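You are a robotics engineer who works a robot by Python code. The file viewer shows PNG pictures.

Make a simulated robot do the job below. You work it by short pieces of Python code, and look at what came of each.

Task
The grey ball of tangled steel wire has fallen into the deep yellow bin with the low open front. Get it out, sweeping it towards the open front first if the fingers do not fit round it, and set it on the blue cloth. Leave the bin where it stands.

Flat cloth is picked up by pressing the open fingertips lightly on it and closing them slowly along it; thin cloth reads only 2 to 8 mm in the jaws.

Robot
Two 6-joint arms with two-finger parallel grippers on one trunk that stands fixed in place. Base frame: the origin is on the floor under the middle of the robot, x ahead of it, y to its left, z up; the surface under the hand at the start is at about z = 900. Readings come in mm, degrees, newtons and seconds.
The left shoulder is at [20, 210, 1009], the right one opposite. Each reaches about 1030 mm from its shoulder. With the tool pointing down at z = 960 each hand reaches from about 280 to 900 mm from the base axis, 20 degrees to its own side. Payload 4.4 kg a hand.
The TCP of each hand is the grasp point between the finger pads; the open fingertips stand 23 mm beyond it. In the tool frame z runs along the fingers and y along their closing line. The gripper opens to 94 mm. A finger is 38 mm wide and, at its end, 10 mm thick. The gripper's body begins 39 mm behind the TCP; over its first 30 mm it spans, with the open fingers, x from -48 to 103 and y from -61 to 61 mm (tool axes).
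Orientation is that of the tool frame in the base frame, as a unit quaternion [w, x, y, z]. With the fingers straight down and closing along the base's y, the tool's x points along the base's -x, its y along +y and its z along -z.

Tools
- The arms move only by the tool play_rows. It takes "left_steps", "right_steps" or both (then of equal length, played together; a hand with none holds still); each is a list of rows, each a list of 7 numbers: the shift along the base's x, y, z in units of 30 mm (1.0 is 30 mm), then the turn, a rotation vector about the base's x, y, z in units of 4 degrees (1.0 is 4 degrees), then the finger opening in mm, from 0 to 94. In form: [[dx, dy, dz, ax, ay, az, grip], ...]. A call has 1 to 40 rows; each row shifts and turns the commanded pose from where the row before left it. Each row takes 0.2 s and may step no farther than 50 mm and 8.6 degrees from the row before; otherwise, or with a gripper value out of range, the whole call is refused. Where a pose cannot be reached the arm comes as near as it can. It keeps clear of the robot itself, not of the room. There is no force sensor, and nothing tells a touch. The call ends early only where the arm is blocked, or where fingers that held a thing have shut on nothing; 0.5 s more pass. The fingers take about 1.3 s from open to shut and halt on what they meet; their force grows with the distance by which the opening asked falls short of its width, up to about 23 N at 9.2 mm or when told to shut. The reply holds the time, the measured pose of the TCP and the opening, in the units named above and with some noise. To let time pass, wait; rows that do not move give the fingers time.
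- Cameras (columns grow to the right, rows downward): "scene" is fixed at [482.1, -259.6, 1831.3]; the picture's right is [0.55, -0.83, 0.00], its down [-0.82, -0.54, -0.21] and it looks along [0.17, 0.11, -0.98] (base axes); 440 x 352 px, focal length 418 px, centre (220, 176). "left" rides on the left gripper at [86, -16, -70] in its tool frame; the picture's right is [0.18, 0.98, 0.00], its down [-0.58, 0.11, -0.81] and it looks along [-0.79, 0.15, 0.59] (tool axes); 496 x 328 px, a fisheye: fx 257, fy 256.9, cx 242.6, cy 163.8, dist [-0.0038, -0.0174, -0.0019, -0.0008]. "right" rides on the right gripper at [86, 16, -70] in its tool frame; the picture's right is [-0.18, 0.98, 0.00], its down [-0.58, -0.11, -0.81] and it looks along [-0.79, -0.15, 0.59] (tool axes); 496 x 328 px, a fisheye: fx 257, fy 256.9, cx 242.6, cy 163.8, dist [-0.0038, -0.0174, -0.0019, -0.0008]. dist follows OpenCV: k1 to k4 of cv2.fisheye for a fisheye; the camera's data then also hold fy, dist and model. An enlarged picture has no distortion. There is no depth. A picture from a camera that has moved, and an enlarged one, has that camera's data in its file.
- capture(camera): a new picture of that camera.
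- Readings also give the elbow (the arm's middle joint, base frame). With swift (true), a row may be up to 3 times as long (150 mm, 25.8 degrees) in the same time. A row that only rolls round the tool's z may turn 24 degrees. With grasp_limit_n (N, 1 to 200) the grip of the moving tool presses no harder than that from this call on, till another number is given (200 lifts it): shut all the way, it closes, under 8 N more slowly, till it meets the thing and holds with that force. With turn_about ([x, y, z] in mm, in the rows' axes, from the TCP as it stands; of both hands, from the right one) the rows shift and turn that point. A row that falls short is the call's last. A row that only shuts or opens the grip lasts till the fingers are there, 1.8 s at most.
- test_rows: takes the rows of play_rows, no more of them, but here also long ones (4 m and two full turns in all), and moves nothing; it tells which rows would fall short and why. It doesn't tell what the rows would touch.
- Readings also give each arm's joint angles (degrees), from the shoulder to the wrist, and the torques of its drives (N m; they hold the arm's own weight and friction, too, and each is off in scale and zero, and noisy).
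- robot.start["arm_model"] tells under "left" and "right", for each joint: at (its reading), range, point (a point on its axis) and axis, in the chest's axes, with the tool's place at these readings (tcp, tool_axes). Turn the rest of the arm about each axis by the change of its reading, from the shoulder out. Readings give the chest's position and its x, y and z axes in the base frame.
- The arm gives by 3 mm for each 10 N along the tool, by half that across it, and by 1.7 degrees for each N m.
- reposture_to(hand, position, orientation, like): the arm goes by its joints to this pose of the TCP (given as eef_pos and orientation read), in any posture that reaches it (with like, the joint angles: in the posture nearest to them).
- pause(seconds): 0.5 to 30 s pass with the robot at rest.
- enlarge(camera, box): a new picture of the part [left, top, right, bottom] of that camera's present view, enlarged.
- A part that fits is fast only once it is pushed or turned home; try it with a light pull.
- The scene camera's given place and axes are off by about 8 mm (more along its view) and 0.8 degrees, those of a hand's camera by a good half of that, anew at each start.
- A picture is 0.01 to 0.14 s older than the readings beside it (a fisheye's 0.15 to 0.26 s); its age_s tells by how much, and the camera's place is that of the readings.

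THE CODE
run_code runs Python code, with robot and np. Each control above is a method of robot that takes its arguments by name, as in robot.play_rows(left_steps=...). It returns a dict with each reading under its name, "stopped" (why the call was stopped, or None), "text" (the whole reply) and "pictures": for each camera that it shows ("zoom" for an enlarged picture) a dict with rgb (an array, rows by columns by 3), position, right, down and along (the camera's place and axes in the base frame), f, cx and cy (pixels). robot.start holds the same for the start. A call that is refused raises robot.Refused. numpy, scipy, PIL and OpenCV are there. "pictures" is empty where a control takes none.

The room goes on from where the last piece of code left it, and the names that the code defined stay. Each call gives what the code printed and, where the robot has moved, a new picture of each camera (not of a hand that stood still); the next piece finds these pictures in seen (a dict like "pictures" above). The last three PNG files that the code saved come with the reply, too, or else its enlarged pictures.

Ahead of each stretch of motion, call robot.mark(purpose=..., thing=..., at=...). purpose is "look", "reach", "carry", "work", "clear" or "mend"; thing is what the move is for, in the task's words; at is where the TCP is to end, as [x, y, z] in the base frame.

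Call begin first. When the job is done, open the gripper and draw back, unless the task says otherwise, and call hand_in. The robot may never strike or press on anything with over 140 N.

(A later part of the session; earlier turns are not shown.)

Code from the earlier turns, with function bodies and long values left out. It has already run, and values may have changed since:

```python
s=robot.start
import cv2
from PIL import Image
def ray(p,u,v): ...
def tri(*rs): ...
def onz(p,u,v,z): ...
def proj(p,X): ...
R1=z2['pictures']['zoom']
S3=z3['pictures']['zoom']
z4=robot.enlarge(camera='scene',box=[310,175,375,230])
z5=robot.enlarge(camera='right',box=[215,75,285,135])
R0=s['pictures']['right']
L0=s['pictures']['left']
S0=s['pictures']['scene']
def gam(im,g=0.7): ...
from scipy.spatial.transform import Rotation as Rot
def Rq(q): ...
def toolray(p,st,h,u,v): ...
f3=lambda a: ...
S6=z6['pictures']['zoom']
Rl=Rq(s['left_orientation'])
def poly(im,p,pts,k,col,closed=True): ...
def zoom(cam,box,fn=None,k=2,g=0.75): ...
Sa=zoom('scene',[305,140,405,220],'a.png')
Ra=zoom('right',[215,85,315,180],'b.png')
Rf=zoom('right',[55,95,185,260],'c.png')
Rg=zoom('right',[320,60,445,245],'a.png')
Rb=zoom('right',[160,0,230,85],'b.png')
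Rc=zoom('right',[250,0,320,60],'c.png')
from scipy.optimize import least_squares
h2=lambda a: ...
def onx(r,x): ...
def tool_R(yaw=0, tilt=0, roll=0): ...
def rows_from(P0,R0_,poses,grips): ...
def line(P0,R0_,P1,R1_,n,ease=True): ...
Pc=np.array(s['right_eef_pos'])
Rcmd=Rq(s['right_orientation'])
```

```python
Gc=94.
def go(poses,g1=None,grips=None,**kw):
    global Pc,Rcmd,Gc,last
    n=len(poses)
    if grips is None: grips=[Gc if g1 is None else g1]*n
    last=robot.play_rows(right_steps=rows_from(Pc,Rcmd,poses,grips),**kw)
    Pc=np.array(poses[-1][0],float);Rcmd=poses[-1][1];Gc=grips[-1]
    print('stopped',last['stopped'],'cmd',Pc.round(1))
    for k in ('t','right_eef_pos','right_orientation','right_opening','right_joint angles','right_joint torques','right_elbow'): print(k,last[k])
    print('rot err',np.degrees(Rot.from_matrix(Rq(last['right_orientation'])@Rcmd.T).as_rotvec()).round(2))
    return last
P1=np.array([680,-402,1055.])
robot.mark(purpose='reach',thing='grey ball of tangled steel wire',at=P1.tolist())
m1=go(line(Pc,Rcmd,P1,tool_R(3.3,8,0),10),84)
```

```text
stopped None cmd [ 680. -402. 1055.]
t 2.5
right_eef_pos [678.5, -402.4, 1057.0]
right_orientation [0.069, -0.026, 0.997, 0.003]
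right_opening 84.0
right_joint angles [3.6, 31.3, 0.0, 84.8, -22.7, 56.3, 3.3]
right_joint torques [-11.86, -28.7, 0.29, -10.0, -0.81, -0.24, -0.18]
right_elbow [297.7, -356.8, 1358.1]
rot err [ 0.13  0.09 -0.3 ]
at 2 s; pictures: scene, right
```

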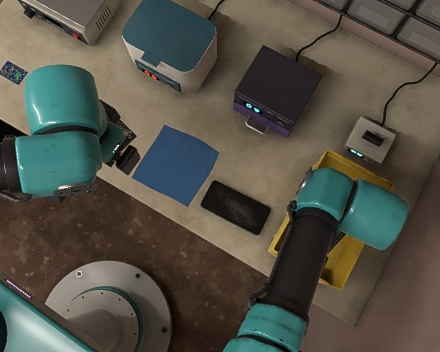

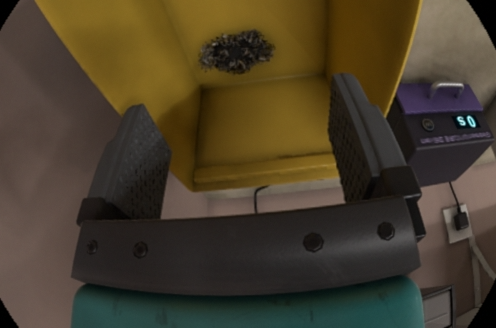

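```python
H0=seen['right']
Ha=zoom('right',[175,10,345,200],'a.png',g=0.6)
Hb=zoom('right',[185,10,285,100],'b.png',g=0.6)
Sb=zoom('scene',[255,140,425,300],'c.png')
sts=[robot.capture(camera='right') for i in range(6)]
for t in sts: print(t['right_eef_pos'],t['right_orientation'],t['pictures']['right']['position'],t['pictures']['right']['along'],t['right_joint torques'])
for p in (H0,Ha,Hb): print(p['position'],p['along'])
```

```text
Traceback (most recent call last):
  File "code9", line 7, in <module>
    for t in sts: print(t['right_eef_pos'],t['right_orientation'],t['pictures']['right']['position'],t['pictures']['right']['along'],t['right_joint torques'])
                        ~^^^^^^^^^^^^^^^^^
KeyError: 'right_eef_pos'
at 2 s; pictures: a.png, b.png, c.png
```

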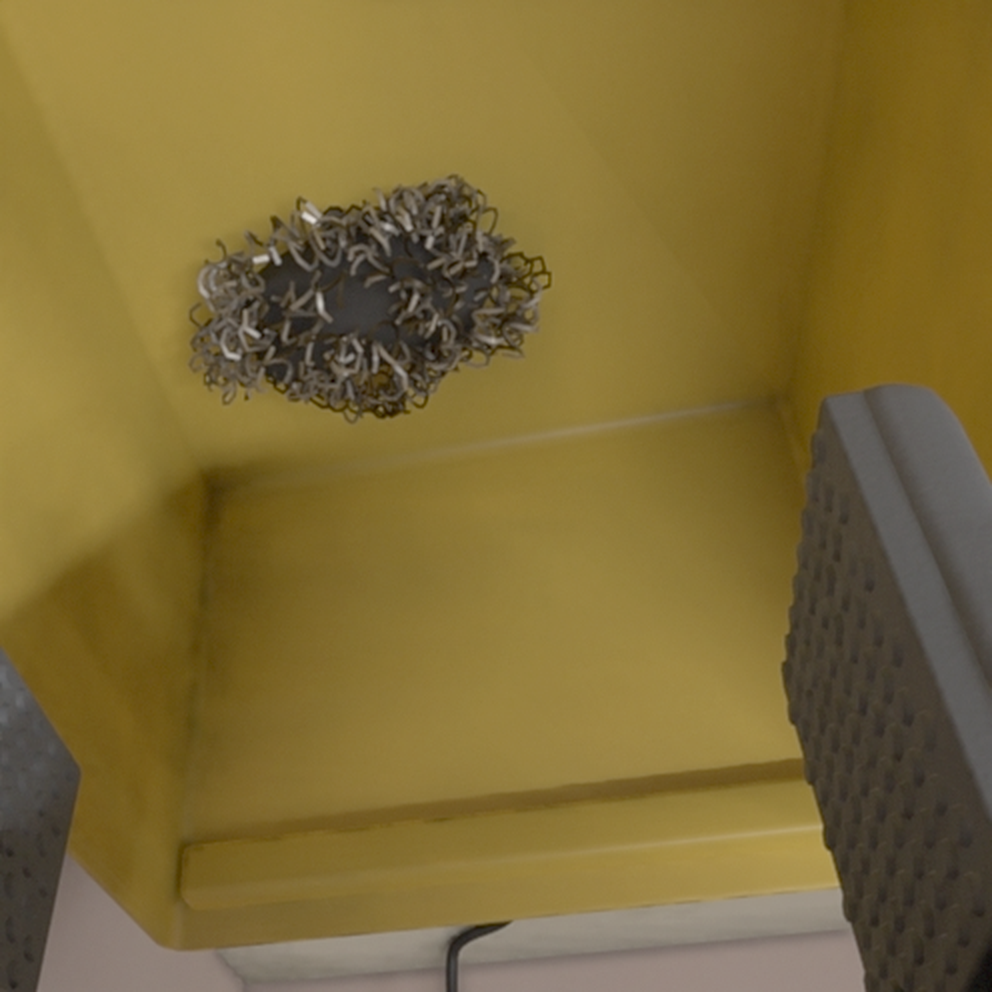

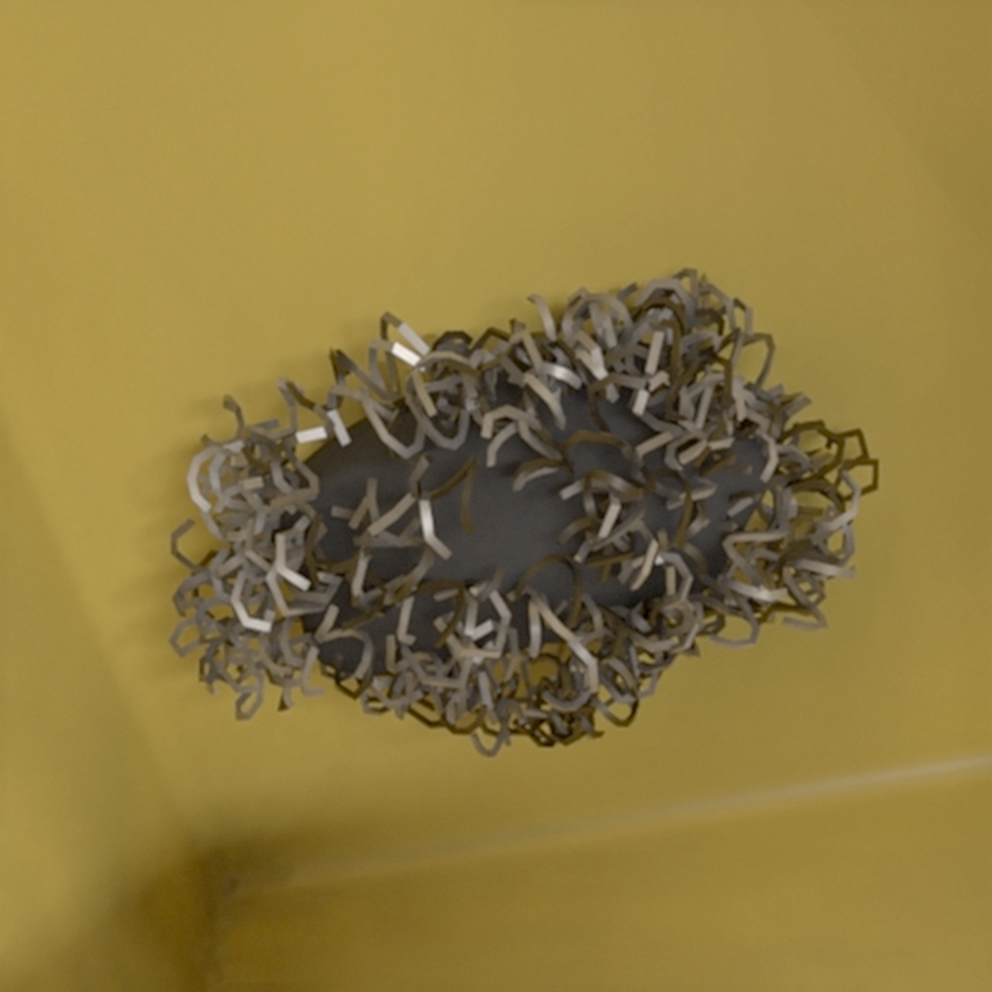

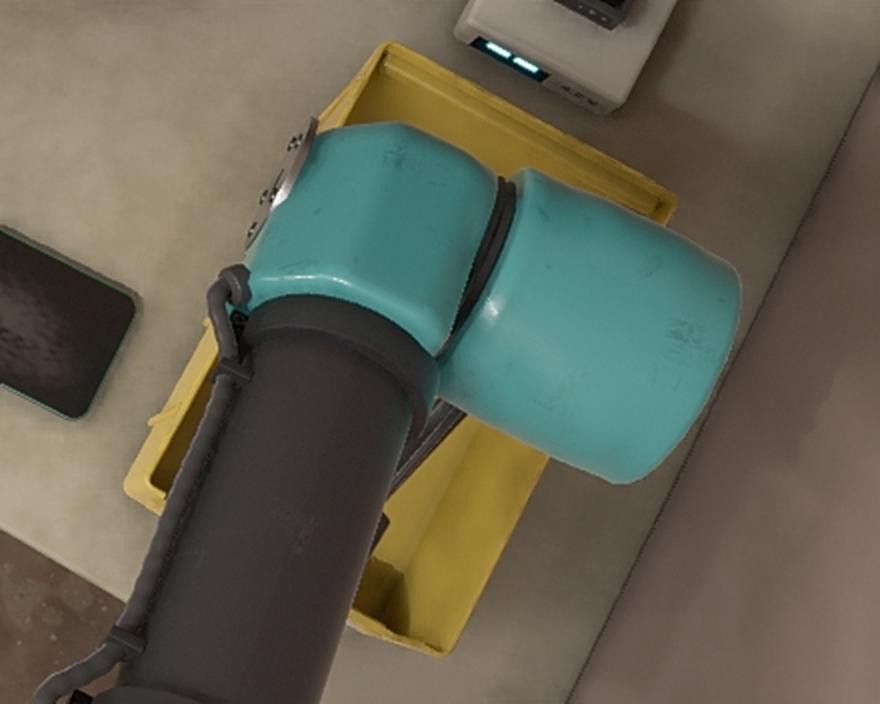

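```python
for t in sts: print(t['pictures']['right']['position'],t['pictures']['right']['along'])
for p in (H0,Ha,Hb): print(p['position'],p['along'])
print(toolray(Ha,m1,'right',0,0)[0])
Hc=zoom('right',[30,0,215,225],'a.png',g=0.6)
Hd=zoom('right',[300,0,440,215],'b.png',g=0.6)
Sc=zoom('scene',[268,225,358,297],'c.png')
```

```text
[ 585.3 -390.7 1114.1] [ 0.8743 -0.0993 -0.4749]
[ 585.3 -390.7 1114.1] [ 0.8743 -0.0993 -0.4749]
[ 585.3 -390.7 1114.1] [ 0.8743 -0.0993 -0.4749]
[ 585.3 -390.7 1114.1] [ 0.8743 -0.0993 -0.4749]
[ 585.3 -390.7 1114.1] [ 0.8743 -0.0993 -0.4749]
[ 585.3 -390.7 1114.1] [ 0.8743 -0.0993 -0.4749]
[ 585.3 -390.7 1114.1] [ 0.8743 -0.0993 -0.4749]
[ 585.3 -390.7 1114.1] [ 0.8743 -0.0993 -0.4749]
[ 585.3 -390.7 1114.1] [ 0.8743 -0.0993 -0.4749]
[ 83.71457444  16.69383564 -69.25839933]
at 2 s; pictures: a.png, b.png, c.png
```

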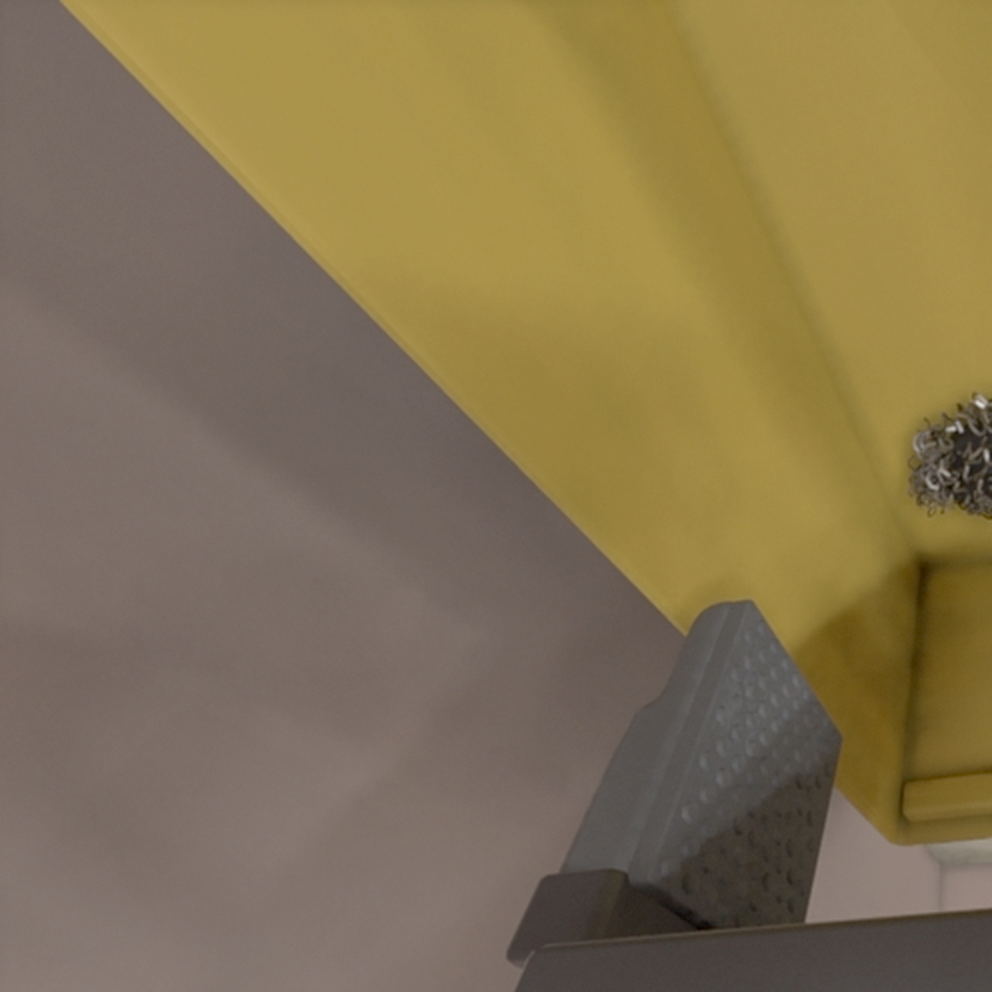

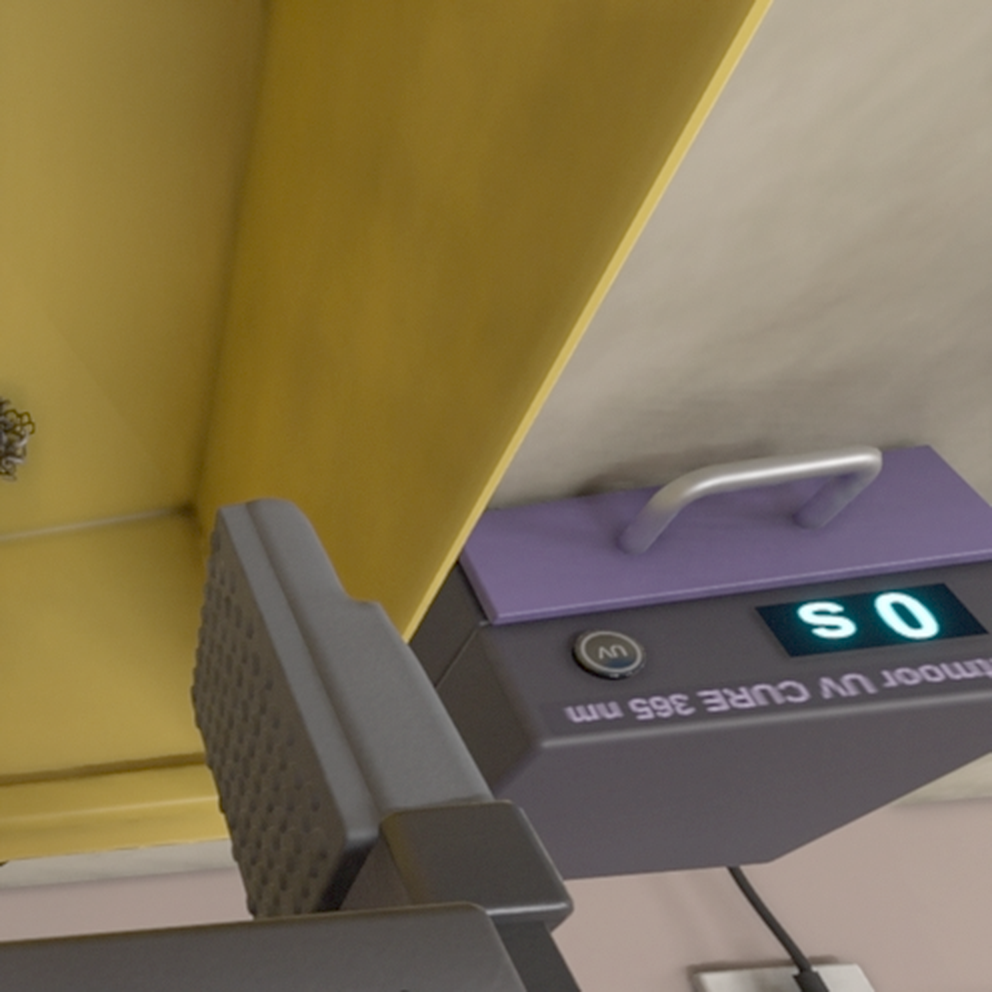

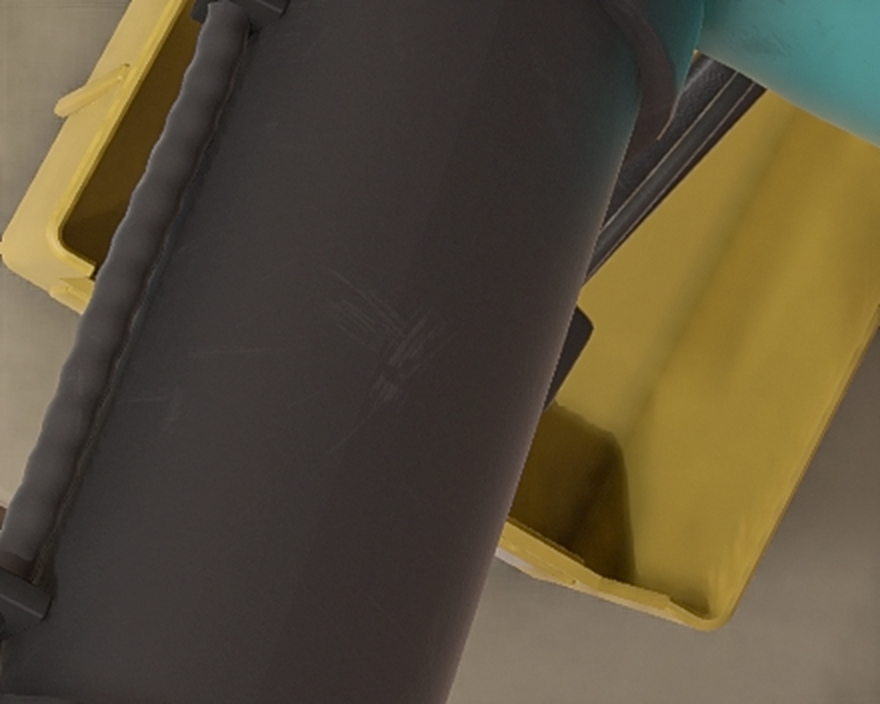

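```python
S4=z4['pictures']['zoom'];R5=z5['pictures']['zoom']
def C(p):
    M=np.array([p['right'],p['down'],p['along']],float).T;U,_,V=np.linalg.svd(M);return U@V
Mc=Rq(s['right_orientation']).T@C(R0); tc=np.array([86,16,-70.])
def dcam(p,uv):
    u,v=h2(uv);d=np.array([(u-p['cx'])/p['f'],(v-p['cy'])/p['f'],1]);return d/np.linalg.norm(d)
rv=lambda a:Rot.from_rotvec(np.radians(a)).as_matrix()
# (view, picture, pixel)
lines={
 'rimR':[(0,R1,(178,430)),(0,Rb,(412,990)),(0,Rb,(328,830)),(0,Ra,(0,703)),(0,Ra,(92,885)),(1,Hc,(60,0)),(1,Hc,(686,636)),(1,Ha,(68,852)),(1,Ha,(150,935)),('s',Sa,(640,702)),('s',Sa,(775,425)),('s',Sc,(738,607)),('s',Sc,(879,327))],
 'rimL':[(0,Rc,(612,720)),(0,Rc,(626,990)),(0,Ra,(870,0)),(0,Ra,(907,760)),(1,Hd,(774,0)),(1,Hd,(412,638)),('s',Sa,(183,98)),('s',Sc,(50,225))],
 'rimB':[(0,Ra,(140,908)),(0,Ra,(880,804)),(1,Ha,(190,950)),(1,Ha,(838,888)),('s',Sa,(228,87)),('s',Sa,(765,379))],
 'rimF':[(0,Rb,(383,760)),(0,Rc,(470,676)),('s',Sc,(690,626))],
 'footF':[(0,Rb,(495,363)),(0,Rb,(990,227)),(0,Rc,(375,173))],
 'floorB':[(0,Ra,(170,431)),(0,Ra,(740,326)),(1,Ha,(400,458)),(1,Ha,(740,407)),('s',Sa,(540,478)),('s',Sa,(200,290))],
 'floorR':[(1,Hc,(680,10)),(1,Hc,(800,285)),(1,Hc,(890,490)),(0,Rb,(565,590)),(0,Rb,(715,980)),(0,R5,(40,380)),('s',S4,(590,660)),('s',Sc,(640,405))],
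 'floorL':[(1,Hd,(268,10)),(1,Hd,(200,480)),(0,Ra,(757,20)),(0,Ra,(778,300))]}
pts={
 'a':[(0,R5,(719,462)),(1,Hb,(877,461)),('s',S4,(243,263))],
 'b':[(0,R5,(709,440)),(1,Hb,(859,431))],
 'c':[(0,R5,(197,527)),(1,Hb,(174,535))],
 'd':[(0,R5,(196,600)),(1,Hb,(172,640))],
 'e':[(0,R5,(243,652)),(1,Hb,(241,716))],
 'f':[(0,R5,(437,673)),(1,Hb,(494,753))],
 'g':[(0,R5,(358,383)),(1,Hb,(386,316)),('s',S4,(404,496))],
 'h':[(0,R5,(582,344)),(1,Hb,(693,272))],
 'i':[(0,R5,(686,578)),(1,Hb,(825,625))],
 'j':[(0,R5,(388,533)),(1,Hb,(429,540)),('s',S4,(456,356))],
 'ledge':[(0,Ra,(131,856)),(1,Ha,(191,905)),('s',Sa,(741,401))],
 'notch':[(0,Rb,(386,778)),('s',Sc,(668,596))],
}
# finger corners: picture, pixel, side, x, opening
fing=[(Rf,(665,115),-1,1,94),(Rf,(833,355),-1,-1,94),(Rg,(221,182),1,1,94),(Rg,(176,440),1,-1,94),(Hc,(750,600),-1,1,84),(Ha,(81,768),-1,-1,84),(Ha,(824,397),1,1,84),(Ha,(785,680),1,-1,84)]
fouter=[(Rf,(465,305),-1,94),(Rf,(318,588),-1,94),(Rg,(440,307),1,94),(Rg,(606,562),1,94),(Hd,(377,603),1,84),(Hd,(495,798),1,84),(Hc,(636,713),-1,84),(Hc,(561,870),-1,84)]
NV=6
def unpack(x):
    d={'mt':x[0:3],'mr':x[3:6],'st':x[6:9],'sr':x[9:12],'bin':x[12:21],'fg':x[21:24],'vw':x[24:24+6*NV].reshape(NV,6)}
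    d['pts']=dict(zip(pts,x[24+6*NV:].reshape(-1,3)));return d
def toolpose(d,v,p):
    Rt=C(p)@Mc.T;Pt=p['position']-Rt@tc
    return Pt+d['vw'][v,:3],rv(d['vw'][v,3:])@Rt
def campose(d,v,p):
    if v=='s': return p['position']+d['st'],rv(d['sr'])@C(p)
    Pt,Rt=toolpose(d,v,p);return Pt+Rt@(tc+d['mt']),Rt@rv(d['mr'])@Mc
def cray(d,v,p,uv):
    o,R=campose(d,v,p);return o,R@dcam(p,uv)
def binlines(b):
    bx,by,yaw,L,W,zt,dr,z0,t=b;R=rv([0,0,yaw]);O=np.array([bx,by,0]);U=R[:,0];V=R[:,1]
    P=lambda u,v,z:O+R@np.array([u,v,z])
    return {'rimR':(P(0,-W,zt),U),'rimL':(P(0,W,zt),U),'rimB':(P(0,0,zt),V),'rimF':(P(-L,0,zt),V),'footF':(P(-L+dr,0,z0+1),V),
      'floorB':(P(-dr-t,0,z0+t),V),'floorR':(P(0,-W+dr+t,z0+t),U),'floorL':(P(0,W-dr-t,z0+t),U)}
def res(x,verbose=False):
    d=unpack(x);r=[*(d['mt']/3),*(d['mr']/.35),*(d['st']/7),*(d['sr']/.6),*(d['vw'][:,:3].ravel()/.6),*(d['vw'][:,3:].ravel()/.1),(d['bin'][8]-3.5)/1,(d['bin'][7]-900)/8,
      (d['fg'][0]-18.7)/.4,(d['fg'][1]-.4)/.6,(d['fg'][2]-22.7)/.5]
    BL=binlines(d['bin'])
    for k,obs in lines.items():
        rr=[]
        for v,p,uv in obs:
            o,e=cray(d,v,p,uv);n=np.cross(BL[k][0]-o,BL[k][1]);n/=np.linalg.norm(n);rr.append(n@e/(0.004 if k.startswith('floor') else 0.0015))
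        r+=rr
        if verbose: print(k,np.round(rr,1))
    for k,obs in pts.items():
        rr=[]
        for v,p,uv in obs:
            o,e=cray(d,v,p,uv);q=d['pts'][k]-o;rr+=list(np.cross(q/np.linalg.norm(q),e)/((2.5 if len(k)==1 else 5)/2/p['f']))
        r+=rr
        if verbose: print(k,d['pts'][k].round(1),'bin',tobin(d,d['pts'][k]),np.abs(rr).max().round(1))
    o=tc+d['mt'];R=rv(d['mr'])@Mc;rr=[]
    for p,uv,sd,xs,w in fing:
        q=np.array([xs*d['fg'][0],sd*(w/2+d['fg'][1]),d['fg'][2]])-o;rr+=list(np.cross(q,R@dcam(p,uv))/.4)
    for p,uv,sd,w in fouter:
        e=R@dcam(p,uv);q=o+e*(18.5-o[0])/e[0];rr.append((q[1]*sd-(w/2+13.5))/.8)
    if verbose: print('fing',np.round(rr,1))
    return np.array(r+rr)
def tobin(d,X): b=d['bin'];return (rv([0,0,b[2]]).T@(np.array(X)-[b[0],b[1],0])).round(1)
def frombin(d,X): b=d['bin'];return rv([0,0,b[2]])@np.array(X,float)+[b[0],b[1],0]
def fit():
    global D,cov
    x0=np.concatenate([np.zeros(12),[793,-389,3.3,235,75,1021,4,898,3.5],[18.7,.4,22.7],np.zeros(6*NV),np.concatenate([tri(*[ray(p,*h2(uv)) for v,p,uv in o])[0] for o in pts.values()])])
    so=least_squares(res,x0);D=unpack(so.x);res(so.x,True);cov=np.linalg.inv(so.jac.T@so.jac);sd=unpack(np.sqrt(np.diag(cov)))
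    for k in ('mt','mr','st','sr','bin','fg'): print(k,D[k].round(2),'+-',sd[k].round(2))
    print(D['vw'].round(2)[:4])
np.set_printoptions(suppress=True,linewidth=160)
fit()
```

```text
rimR [-1.4  0.9  0.5 -1.3 -0.   0.1  0.3 -0.1 -0.2  1.1  0.6  0.4  0.5]
rimL [-0.4 -0.5 -0.4 -0.1  1.1 -0.4  0.3 -0. ]
rimB [-0.1 -0.2 -0.5  1.4 -0.4 -0.6]
rimF [ 0.4 -0.1 -0.8]
footF [-0.2  0.1  0.1]
floorB [ 0.1 -0.2 -0.3  0.6 -0.6 -0.5]
floorR [-1.  -0.6 -0.4  0.2  0.7  1.   0.8  0.6]
floorL [-0.2 -0.9 -0.2  0.3]
a [ 728.8 -373.   919.1] bin [-59.8  16.3 919.1] 2.9
b [ 732.7 -373.7  909.1] bin [-56.   15.4 909.1] 0.1
c [ 731.4 -443.8  912.8] bin [-61.2 -54.6 912.8] 0.3
d [ 737.9 -445.4  920.2] bin [-54.8 -56.6 920.2] 0.1
e [ 750.5 -441.6  917.8] bin [-42.  -53.5 917.8] 0.1
f [ 759.7 -415.4  917.6] bin [-31.3 -27.8 917.6] 0.5
g [ 710.2 -417.6  915.1] bin [-80.9 -27.3 915.1] 2.4
h [ 716.1 -388.8  905.9] bin [-73.3   1.2 905.9] 0.4
i [ 742.5 -378.7  924.6] bin [-46.4   9.8 924.6] 0.5
j [ 737.6 -417.8  911.2] bin [-53.6 -29.  911.2] 6.1
ledge [ 788.  -454.5 1016.4] bin [  -5.3  -68.5 1016.4] 0.5
notch [ 560.5 -461.6 1026.9] bin [-232.8  -62.7 1026.9] 0.8
fing [ 0.1 -0.3 -0.1  0.1 -0.5 -0.2  0.1  0.1  0.  -0.4 -0.9 -0.1  0.8 -0.5  0.2 -0.4  0.7  0.   0.1  0.3  0.   0.2  1.1 -0.1 -0.5  0.4 -0.4  0.6 -0.5  0.8 -0.3
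  0.3]
mt [-4.06 -0.    3.7 ] +- [0.32 0.39 0.67]
mr [-0.16  0.05 -0.18] +- [0.12 0.12 0.15]
st [-2.12 11.66  7.48] +- [5.02 3.96 4.12]
sr [-0.52  0.33 -0.35] +- [0.26 0.32 0.27]
bin [ 789.41 -385.83    3.25  234.21   74.65 1024.43    3.01  901.2     3.4 ] +- [1.46 0.76 0.18 1.13 0.35 1.02 0.43 1.67 0.73]
fg [18.53  0.9  22.59] +- [0.17 0.22 0.49]
[[ 0.47  0.07  0.13  0.12 -0.08  0.06]
 [-0.45 -0.16 -0.2  -0.13  0.08 -0.03]
 [-0.   -0.   -0.   -0.    0.   -0.  ]
 [-0.   -0.    0.   -0.   -0.   -0.  ]]
at 2 s; pictures: none, as the robot has not moved
```

```python
Pt,Rt=toolpose(D,1,Ha);print('tcp',Pt.round(1),tobin(D,Pt))
for n,p,uv in [('strut far',Sc,(765,92)),('strut near',Sc,(585,287)),('cam corner',Sc,(593,325)),('cam corner2',Sc,(545,408)),('drum end',Sb,(738,275)),('drum end2',Sb,(620,482))]:
    o,e=cray(D,'s',p,uv);o=Rt.T@(o-Pt);e=Rt.T@e
    print(n,[(o+e*(z-o[2])/e[2]).round(0).tolist() for z in (-70,-100,-130,-177)])
for uv in [(367,65),(478,132),(516,190),(553,325),(415,512),(445,543)]:
    o,e=cray(D,'s',S6,uv);o=Rl.T@(o-np.array([530.3,8.1,1178]));e=Rl.T@e
    print(uv,[(o+e*(z-o[2])/e[2]).round(0).tolist() for z in (-40,-70,-100)])
print('ledge front',tobin(D,tri(cray(D,0,Ra,(126,800)),cray(D,1,Ha,(188,848)),cray(D,'s',Sa,(728,428)))[0]))
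```

```text
tcp [ 680.5 -401.2 1056.5] [-109.6   -9.2 1056.5]
strut far [[37.0, -4.0, -70.0], [39.0, 3.0, -100.0], [41.0, 10.0, -130.0], [44.0, 21.0, -177.0]]
strut near [[82.0, 7.0, -70.0], [82.0, 13.0, -100.0], [82.0, 20.0, -130.0], [82.0, 30.0, -177.0]]
cam corner [[87.0, 3.0, -70.0], [87.0, 9.0, -100.0], [87.0, 16.0, -130.0], [86.0, 27.0, -177.0]]
cam corner2 [[104.0, 3.0, -70.0], [103.0, 10.0, -100.0], [102.0, 16.0, -130.0], [101.0, 27.0, -177.0]]
drum end [[-62.0, -67.0, -70.0], [-56.0, -57.0, -100.0], [-50.0, -48.0, -130.0], [-41.0, -33.0, -177.0]]
drum end2 [[30.0, -66.0, -70.0], [33.0, -56.0, -100.0], [35.0, -47.0, -130.0], [38.0, -32.0, -177.0]]
(367, 65) [[-54.0, 35.0, -40.0], [-49.0, 21.0, -70.0], [-44.0, 7.0, -100.0]]
(478, 132) [[-55.0, 5.0, -40.0], [-50.0, -8.0, -70.0], [-45.0, -20.0, -100.0]]
(516, 190) [[-49.0, -10.0, -40.0], [-44.0, -22.0, -70.0], [-39.0, -34.0, -100.0]]
(553, 325) [[-28.0, -35.0, -40.0], [-24.0, -46.0, -70.0], [-20.0, -56.0, -100.0]]
(415, 512) [[22.0, -35.0, -40.0], [24.0, -45.0, -70.0], [25.0, -56.0, -100.0]]
(445, 543) [[24.0, -44.0, -40.0], [26.0, -54.0, -70.0], [27.0, -64.0, -100.0]]
ledge front [  -8.   -69.9 1004.9]
at 2 s; pictures: none, as the robot has not moved
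```

```python
off=np.array([0.4,0.2,1.3])
P2=frombin(D,(-66,-9.5,968))-off
robot.mark(purpose='reach',thing='grey ball of tangled steel wire',at=P2.round(1).tolist())
m2=go(line(Pc,Rcmd,P2,Rcmd,8))
```

```text
stopped None cmd [ 723.7 -399.3  966.7]
t 4.5
right_eef_pos [723.8, -400.3, 967.8]
right_orientation [0.069, -0.026, 0.997, 0.003]
right_opening 84.0
right_joint angles [5.9, 40.9, 0.0, 80.7, -24.0, 50.4, 3.8]
right_joint torques [-13.67, -32.55, -0.49, -9.19, -0.92, -0.27, -0.21]
right_elbow [352.5, -352.6, 1306.6]
rot err [ 0.13  0.09 -0.3 ]
at 4 s; pictures: scene, right
```

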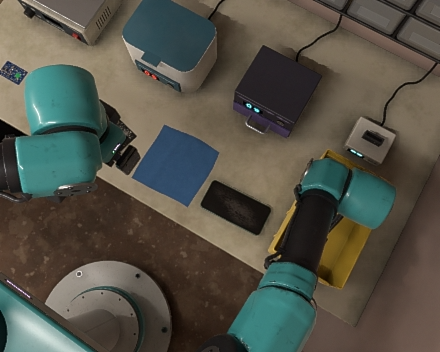

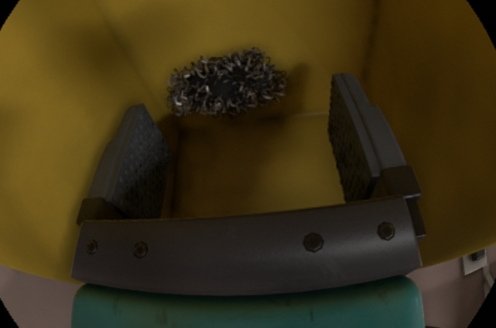

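```python
J0=seen['right']
Ja=zoom('right',[155,25,300,140],'a.png',g=0.5)
Jb=zoom('right',[70,0,250,225],'b.png',g=0.5)
Jc=zoom('right',[240,0,420,200],'c.png',g=0.5)
Pt,Rt=toolpose(D,2,Ja);print(Pt,tobin(D,Pt))
```

```text
[ 723.38262233 -399.88516535  966.60196859] [-66.7 -10.3 966.6]
at 4 s; pictures: a.png, b.png, c.png
```

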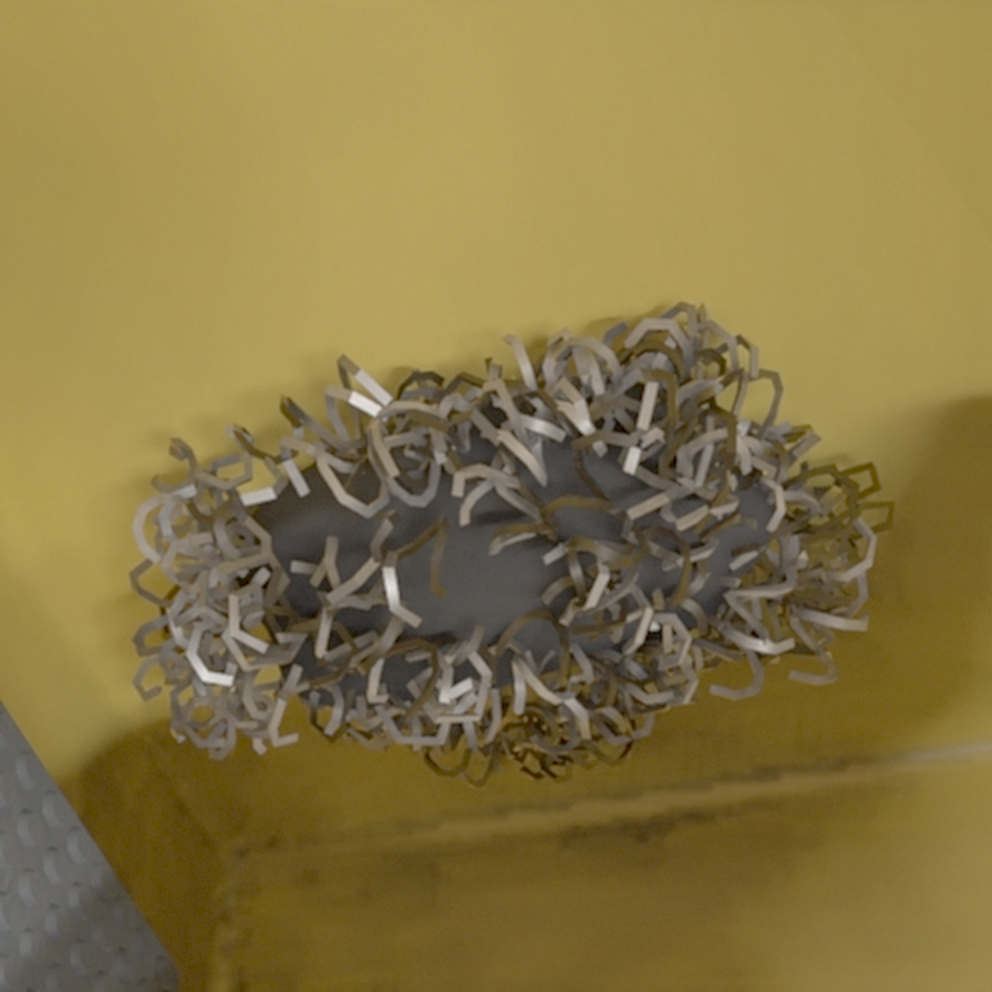

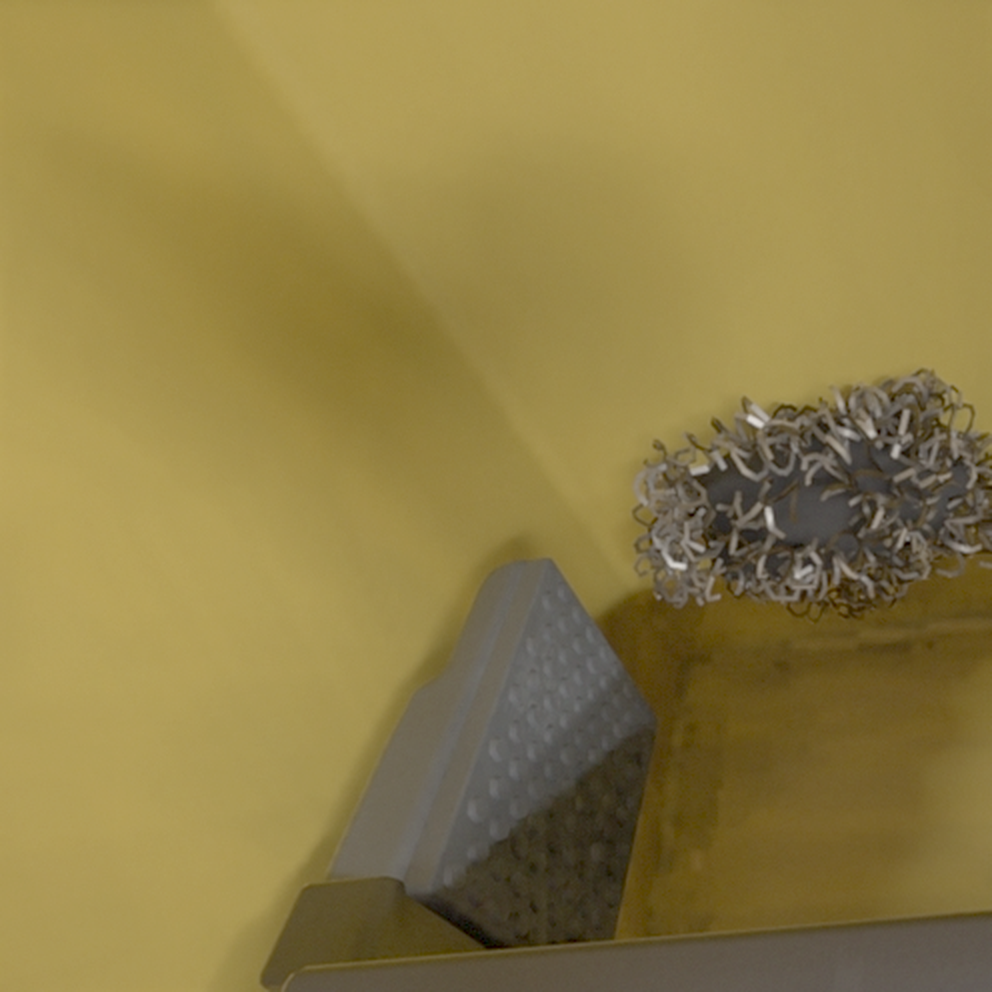

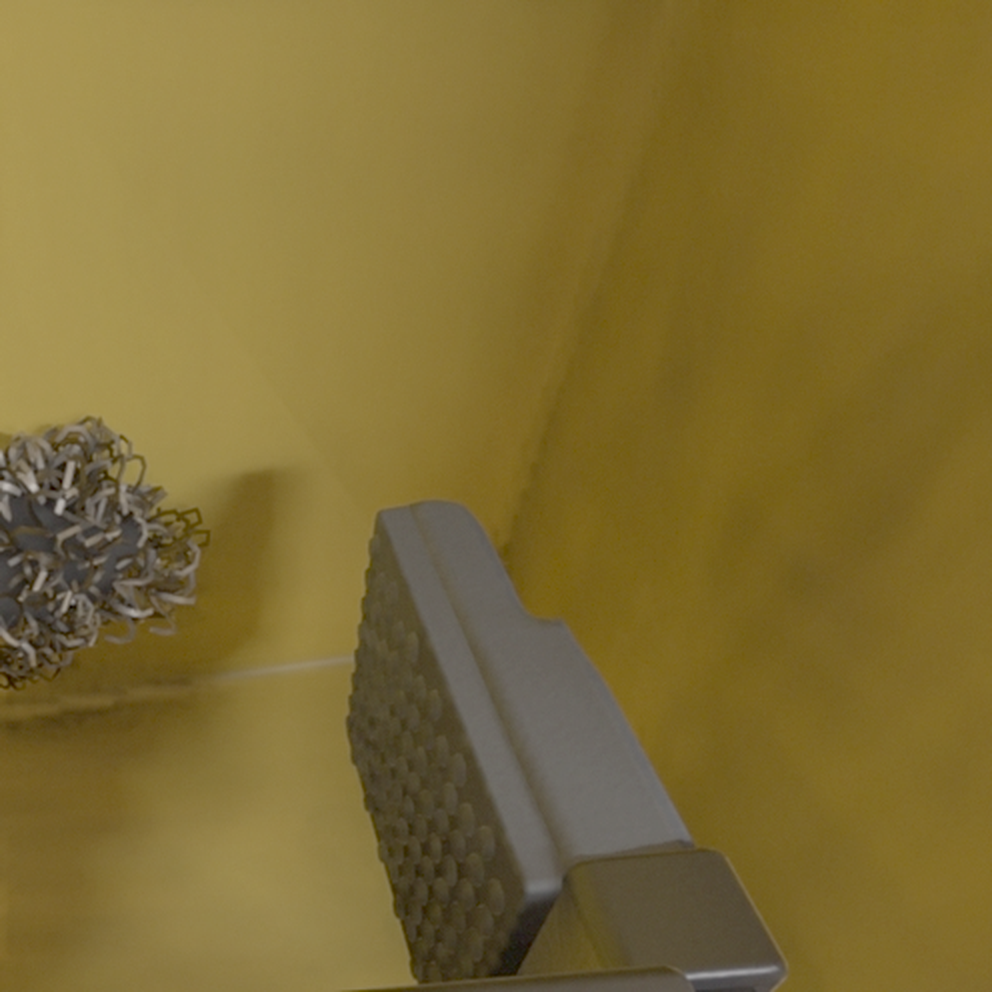

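```python
for k,uv in {'a':(890,504),'b':(872,466),'c':(133,569),'d':(137,682),'e':(219,756),'g':(343,358),'h':(694,306),'i':(834,679),'j':(393,609)}.items():
    pts[k]=[o for o in pts[k] if o[0]!='s']+[(2,Ja,uv)]
pts['k']=[(1,Hb,(228,399)),(2,Ja,(175,441))]
pts['l']=[(1,Hb,(246,622)),(2,Ja,(205,677)),(0,R5,(254,588))]
pts['m']=[(1,Hb,(853,574)),(2,Ja,(866,627))]
pts['n']=[(1,Hb,(334,351)),(2,Ja,(283,399))]
pts['o']=[(1,Hb,(640,411)),(2,Ja,(631,471))]
pts['p']=[(1,Hb,(771,340)),(2,Ja,(776,375))]
pts['q']=[(1,Hb,(192,480)),(2,Ja,(137,530))]
pts['r']=[(1,Hb,(322,691)),(2,Ja,(297,739))]
pts['t']=[(1,Hb,(306,584)),(2,Ja,(265,649))]
lines['floorR']+=[(2,Jb,(218,5)),(2,Jb,(420,285)),(2,Jb,(590,535))]
lines['floorL']+=[(2,Jc,(665,20)),(2,Jc,(505,540))]
lines['floorB']+=[(2,Ja,(960,754)),(2,Jc,(340,662)),(2,Ja,(600,800))]
fit()
Pt,Rt=toolpose(D,2,Ja);print(Pt,tobin(D,Pt),'cmd',tobin(D,Pc))
for t in [(19,-42.5,23),(-19,-42.5,23),(19,-55.7,0),(-19,-55.7,0),(19,-56,-39),(19,42.5,23),(-48,0,-39),(-48,0,-75)]: print(t,tobin(D,Pt+Rt@np.array(t)))
```

```text
rimR [-1.5  0.9  0.4 -1.4 -0.1  0.1  0.1 -0.3 -0.5  0.6 -0.1  0.2  0.2]
rimL [-0.5 -0.6 -0.5 -0.2  0.7 -0.6  0.1  0.5]
rimB [-0.2  0.  -0.8  1.7 -0.2 -0.3]
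rimF [ 0.1 -0.1 -0. ]
footF [-0.3  0.1  0.2]
floorB [ 0.1 -0.2 -0.3  0.6 -0.4 -0.3 -0.   0.  -0.9]
floorR [-1.2 -0.9 -0.6  0.   0.5  0.9  0.3  0.2  1.4  0.5  1.6]
floorL [-0.3 -1.  -0.3  0.2  3.  -1. ]
a [ 732.9 -372.3  913.2] bin [-55.9  16.7 913.2] 0.5
b [ 733.1 -373.4  908. ] bin [-55.7  15.6 908. ] 0.3
c [ 733.9 -444.6  908.7] bin [-59.  -55.5 908.7] 1.2
d [ 740.  -445.9  917.1] bin [-52.9 -57.2 917.1] 0.3
e [ 748.5 -440.6  919.9] bin [-44.2 -52.4 919.9] 1.0
f [ 759.9 -415.2  916.9] bin [-31.3 -27.7 916.9] 0.5
g [ 713.5 -417.9  909.6] bin [-77.9 -27.7 909.6] 0.7
h [ 716.3 -388.5  905.1] bin [-73.4   1.5 905.1] 0.7
i [ 741.8 -378.5  925.1] bin [-47.3  10.  925.1] 0.7
j [ 725.3 -416.   926.5] bin [-66.  -26.5 926.5] 0.3
ledge [ 788.7 -454.4 1015.5] bin [  -4.9  -68.4 1015.5] 0.5
notch [ 561.7 -462.3 1024.3] bin [-231.9  -63.5 1024.3] 1.1
k [ 720.1 -435.1  908.4] bin [-72.2 -45.3 908.4] 0.2
l [ 734.6 -436.4  922.7] bin [-57.8 -47.4 922.7] 0.2
m [ 738.6 -375.4  922.3] bin [-50.4  13.3 922.3] 0.0
n [ 714.2 -423.   912.6] bin [-77.4 -32.9 912.6] 0.1
o [ 719.  -394.7  920.9] bin [-71.1  -4.9 920.9] 0.1
p [ 724.4 -381.6  904.7] bin [-64.9   7.9 904.7] 0.1
q [ 723.9 -439.4  914.6] bin [-68.6 -49.8 914.6] 0.1
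r [ 743.9 -430.6  923.1] bin [-48.2 -42.1 923.1] 0.4
t [ 729.5 -428.9  925. ] bin [-62.4 -39.6 925. ] 0.4
fing [-0.  -0.1 -0.1  0.  -0.3 -0.2 -0.  -0.1  0.  -0.4 -1.1 -0.1  0.6 -0.3  0.2 -0.4  0.9  0.1  0.   0.1 -0.   0.1  0.9 -0.1 -0.4  0.5 -0.5  0.4 -0.6  0.6 -0.2
  0.4]
mt [-4.11 -0.09  3.64] +- [0.32 0.35 0.66]
mr [-0.26  0.08 -0.13] +- [0.11 0.11 0.14]
st [-4.26  1.7   6.48] +- [5.2  5.16 4.31]
sr [ 0.12  0.15 -0.1 ] +- [0.35 0.35 0.27]
bin [ 789.65 -385.83    3.23  234.35   74.76 1023.9     2.89  900.4     3.47] +- [1.22 0.56 0.16 0.98 0.32 0.89 0.4  1.2  0.62]
fg [18.52  0.9  22.6 ] +- [0.17 0.22 0.49]
[[ 0.34  0.01  0.22  0.09 -0.07  0.09]
 [-0.43 -0.2  -0.58 -0.14  0.08  0.  ]
 [ 0.12  0.18  0.3   0.08 -0.01 -0.09]
 [ 0.   -0.    0.    0.    0.   -0.  ]]
[ 723.50588474 -399.71003667  966.90691917] [-66.8 -10.1 966.9] cmd [-66.6  -9.7 966.7]
(19, -42.5, 23) [-82.6 -52.4 941.3]
(-19, -42.5, 23) [-44.9 -52.6 946.5]
(19, -55.7, 0) [-85.8 -65.8 964. ]
(-19, -55.7, 0) [-48.1 -65.9 969.2]
(19, -56, -39) [ -91.2  -66.3 1002.6]
(19, 42.5, 23) [-82.3  32.5 941.7]
(-48, 0, -39) [ -24.7  -10.5 1012.2]
(-48, 0, -75) [ -29.7  -10.7 1047.8]
at 4 s; pictures: none, as the robot has not moved
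```

```python
B0=np.array([-66.6,-9.7,966.7]);B1=np.array([-60.5,-13.2,930.6])
ss=lambda t:(lambda x:x*x*(3-2*x))(min(1,max(0,t)))
n=8;poses=[]
for i in range(1,n+1):
    t=ss(i/n);b=B0+(B1-B0)*t;b[1]=B0[1]+(B1[1]-B0[1])*ss(i/3);poses.append((frombin(D,b),Rcmd))
robot.mark(purpose='reach',thing='grey ball of tangled steel wire',at=poses[-1][0].round(1).tolist())
m3=go(poses)
Ka=zoom('right',[70,40,380,225],'a.png',g=0.5)
Pt,Rt=toolpose(D,3,Ka);print(tobin(D,Pt))
def cproj(d,v,p,X):
    o,R=campose(d,v,p);c=R.T@(np.array(X)-o);return (np.array([p['cx']+p['f']*c[0]/c[2],p['cy']+p['f']*c[1]/c[2]])+.5)*2-.5
im=np.array(Image.open('a.png'))
for k,X in D['pts'].items():
    q=cproj(D,3,Ka,X).round().astype(int);cv2.circle(im,tuple(map(int,q)),3,(255,0,0),1);cv2.putText(im,k,(int(q[0])+4,int(q[1])),0,.45,(255,0,0))
Image.fromarray(im).save('a.png')
```

```text
stopped None cmd [ 730.  -402.4  930.6]
t 6.3
right_eef_pos [729.3, -403.6, 931.0]
right_orientation [0.069, -0.026, 0.997, 0.002]
right_opening 84.0
right_joint angles [7.2, 43.7, 0.0, 80.7, -24.9, 47.5, 4.0]
right_joint torques [-13.81, -34.25, -0.04, -9.44, -0.71, -0.29, -0.27]
right_elbow [366.9, -359.0, 1285.8]
rot err [ 0.02  0.08 -0.31]
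[-60.6 -15.  929.8]
at 6 s; pictures: scene, right, a.png
```

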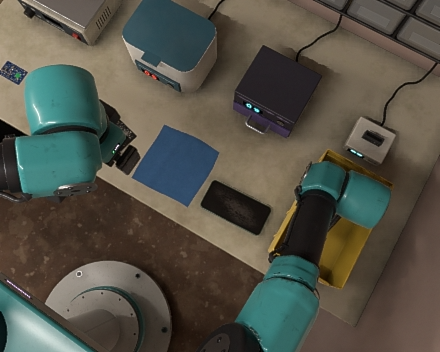

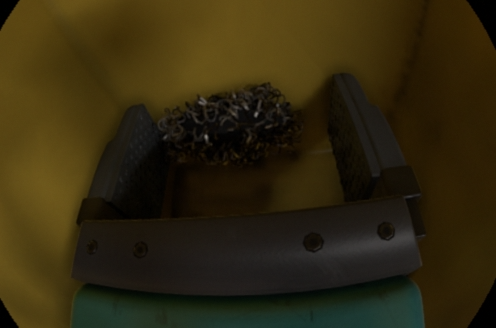

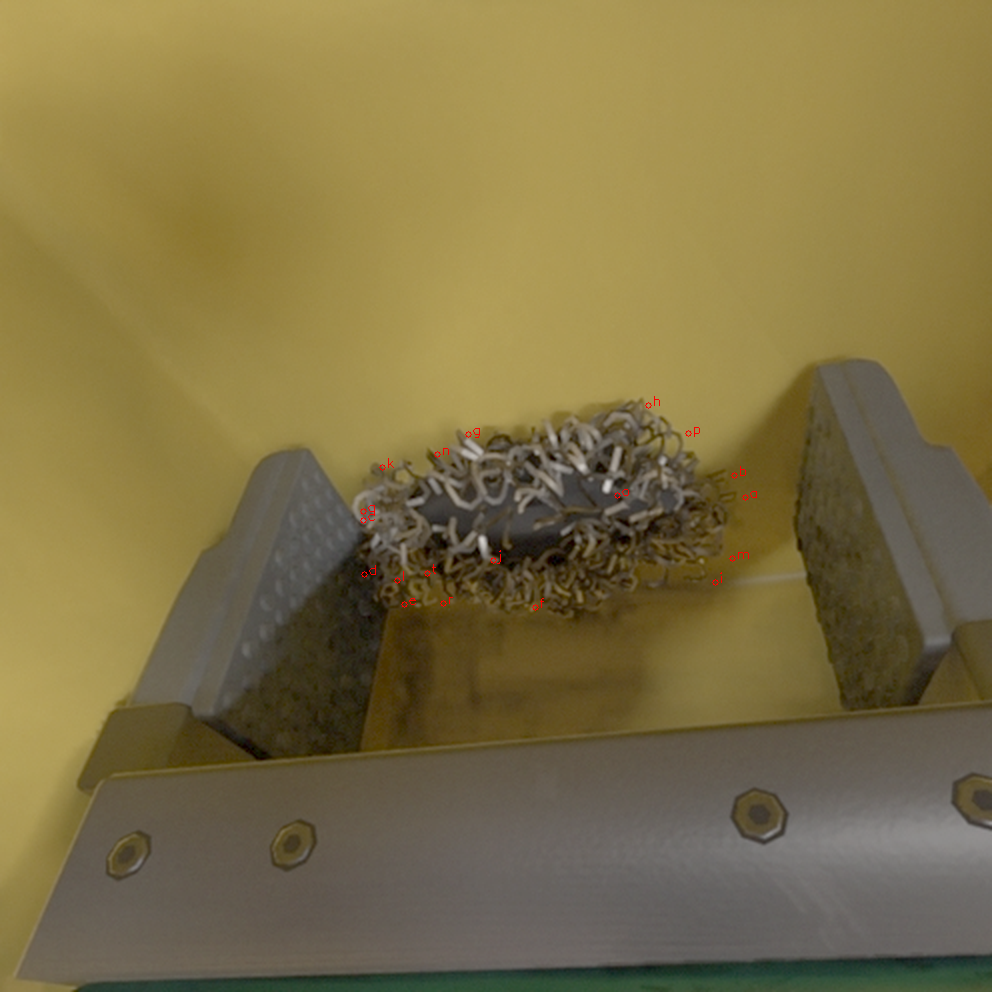

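```python
robot.mark(purpose='reach',thing='grey ball of tangled steel wire',at=Pc.round(1).tolist())
m4=go([(Pc,Rcmd)],0,grasp_limit_n=10)
La=zoom('right',[110,40,380,225],'a.png',g=0.5)
cl=[]
for uv in [(136,58),(265,124),(191,251),(60,182)]:
    o,e=cray(D,'s',S3,(uv[0]*2+.5,uv[1]*2+.5));cl.append(o+e*(901-o[2])/e[2])
cl=np.array(cl);print(cl.round(1),cl.mean(0))
o,e=cray(D,0,Rg,(509,113));print(o+e*(901-o[2])/e[2])
# UV box and cleaner
for n,a,b in [('uv top front L',(235,91),(525,366)),('uv handle',(255,130),(463,440))]:
    print(n,onz(S0,*a,1000),onz(S0,*a,930))
print(onz(S0,292,122,1020),onz(S0,185,72,1050),onz(S0,180,96,900))
```

```text
stopped None cmd [ 730.  -402.4  930.6]
t 8.1
right_eef_pos [729.8, -403.9, 930.8]
right_orientation [0.07, -0.029, 0.997, 0.002]
right_opening 66.8
right_joint angles [7.1, 43.8, 0.0, 80.5, -24.8, 47.6, 3.6]
right_joint torques [-13.72, -34.07, -0.05, -9.1, -0.83, -0.16, -0.27]
right_elbow [368.8, -357.4, 1284.9]
rot err [-0.   -0.03  0.03]
[[ 670.2   29.2  901. ]
 [ 684.1 -116.2  901. ]
 [ 539.9 -126.2  901. ]
 [ 525.7   18.6  901. ]] [604.98463427 -48.6680043  901.        ]
[ 683.95959373 -115.03586249  901.        ]
uv top front L [ 798.7  -88.4 1000. ] [825.4 -74.  930. ]
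uv handle [ 749.2 -170.3 1000. ] [ 771.6 -162.7  930. ]
[ 798.6 -226.1 1020. ] [ 758.4    7.5 1050. ] [754.4  33.9 900. ]
at 8 s; pictures: scene, right, a.png
```

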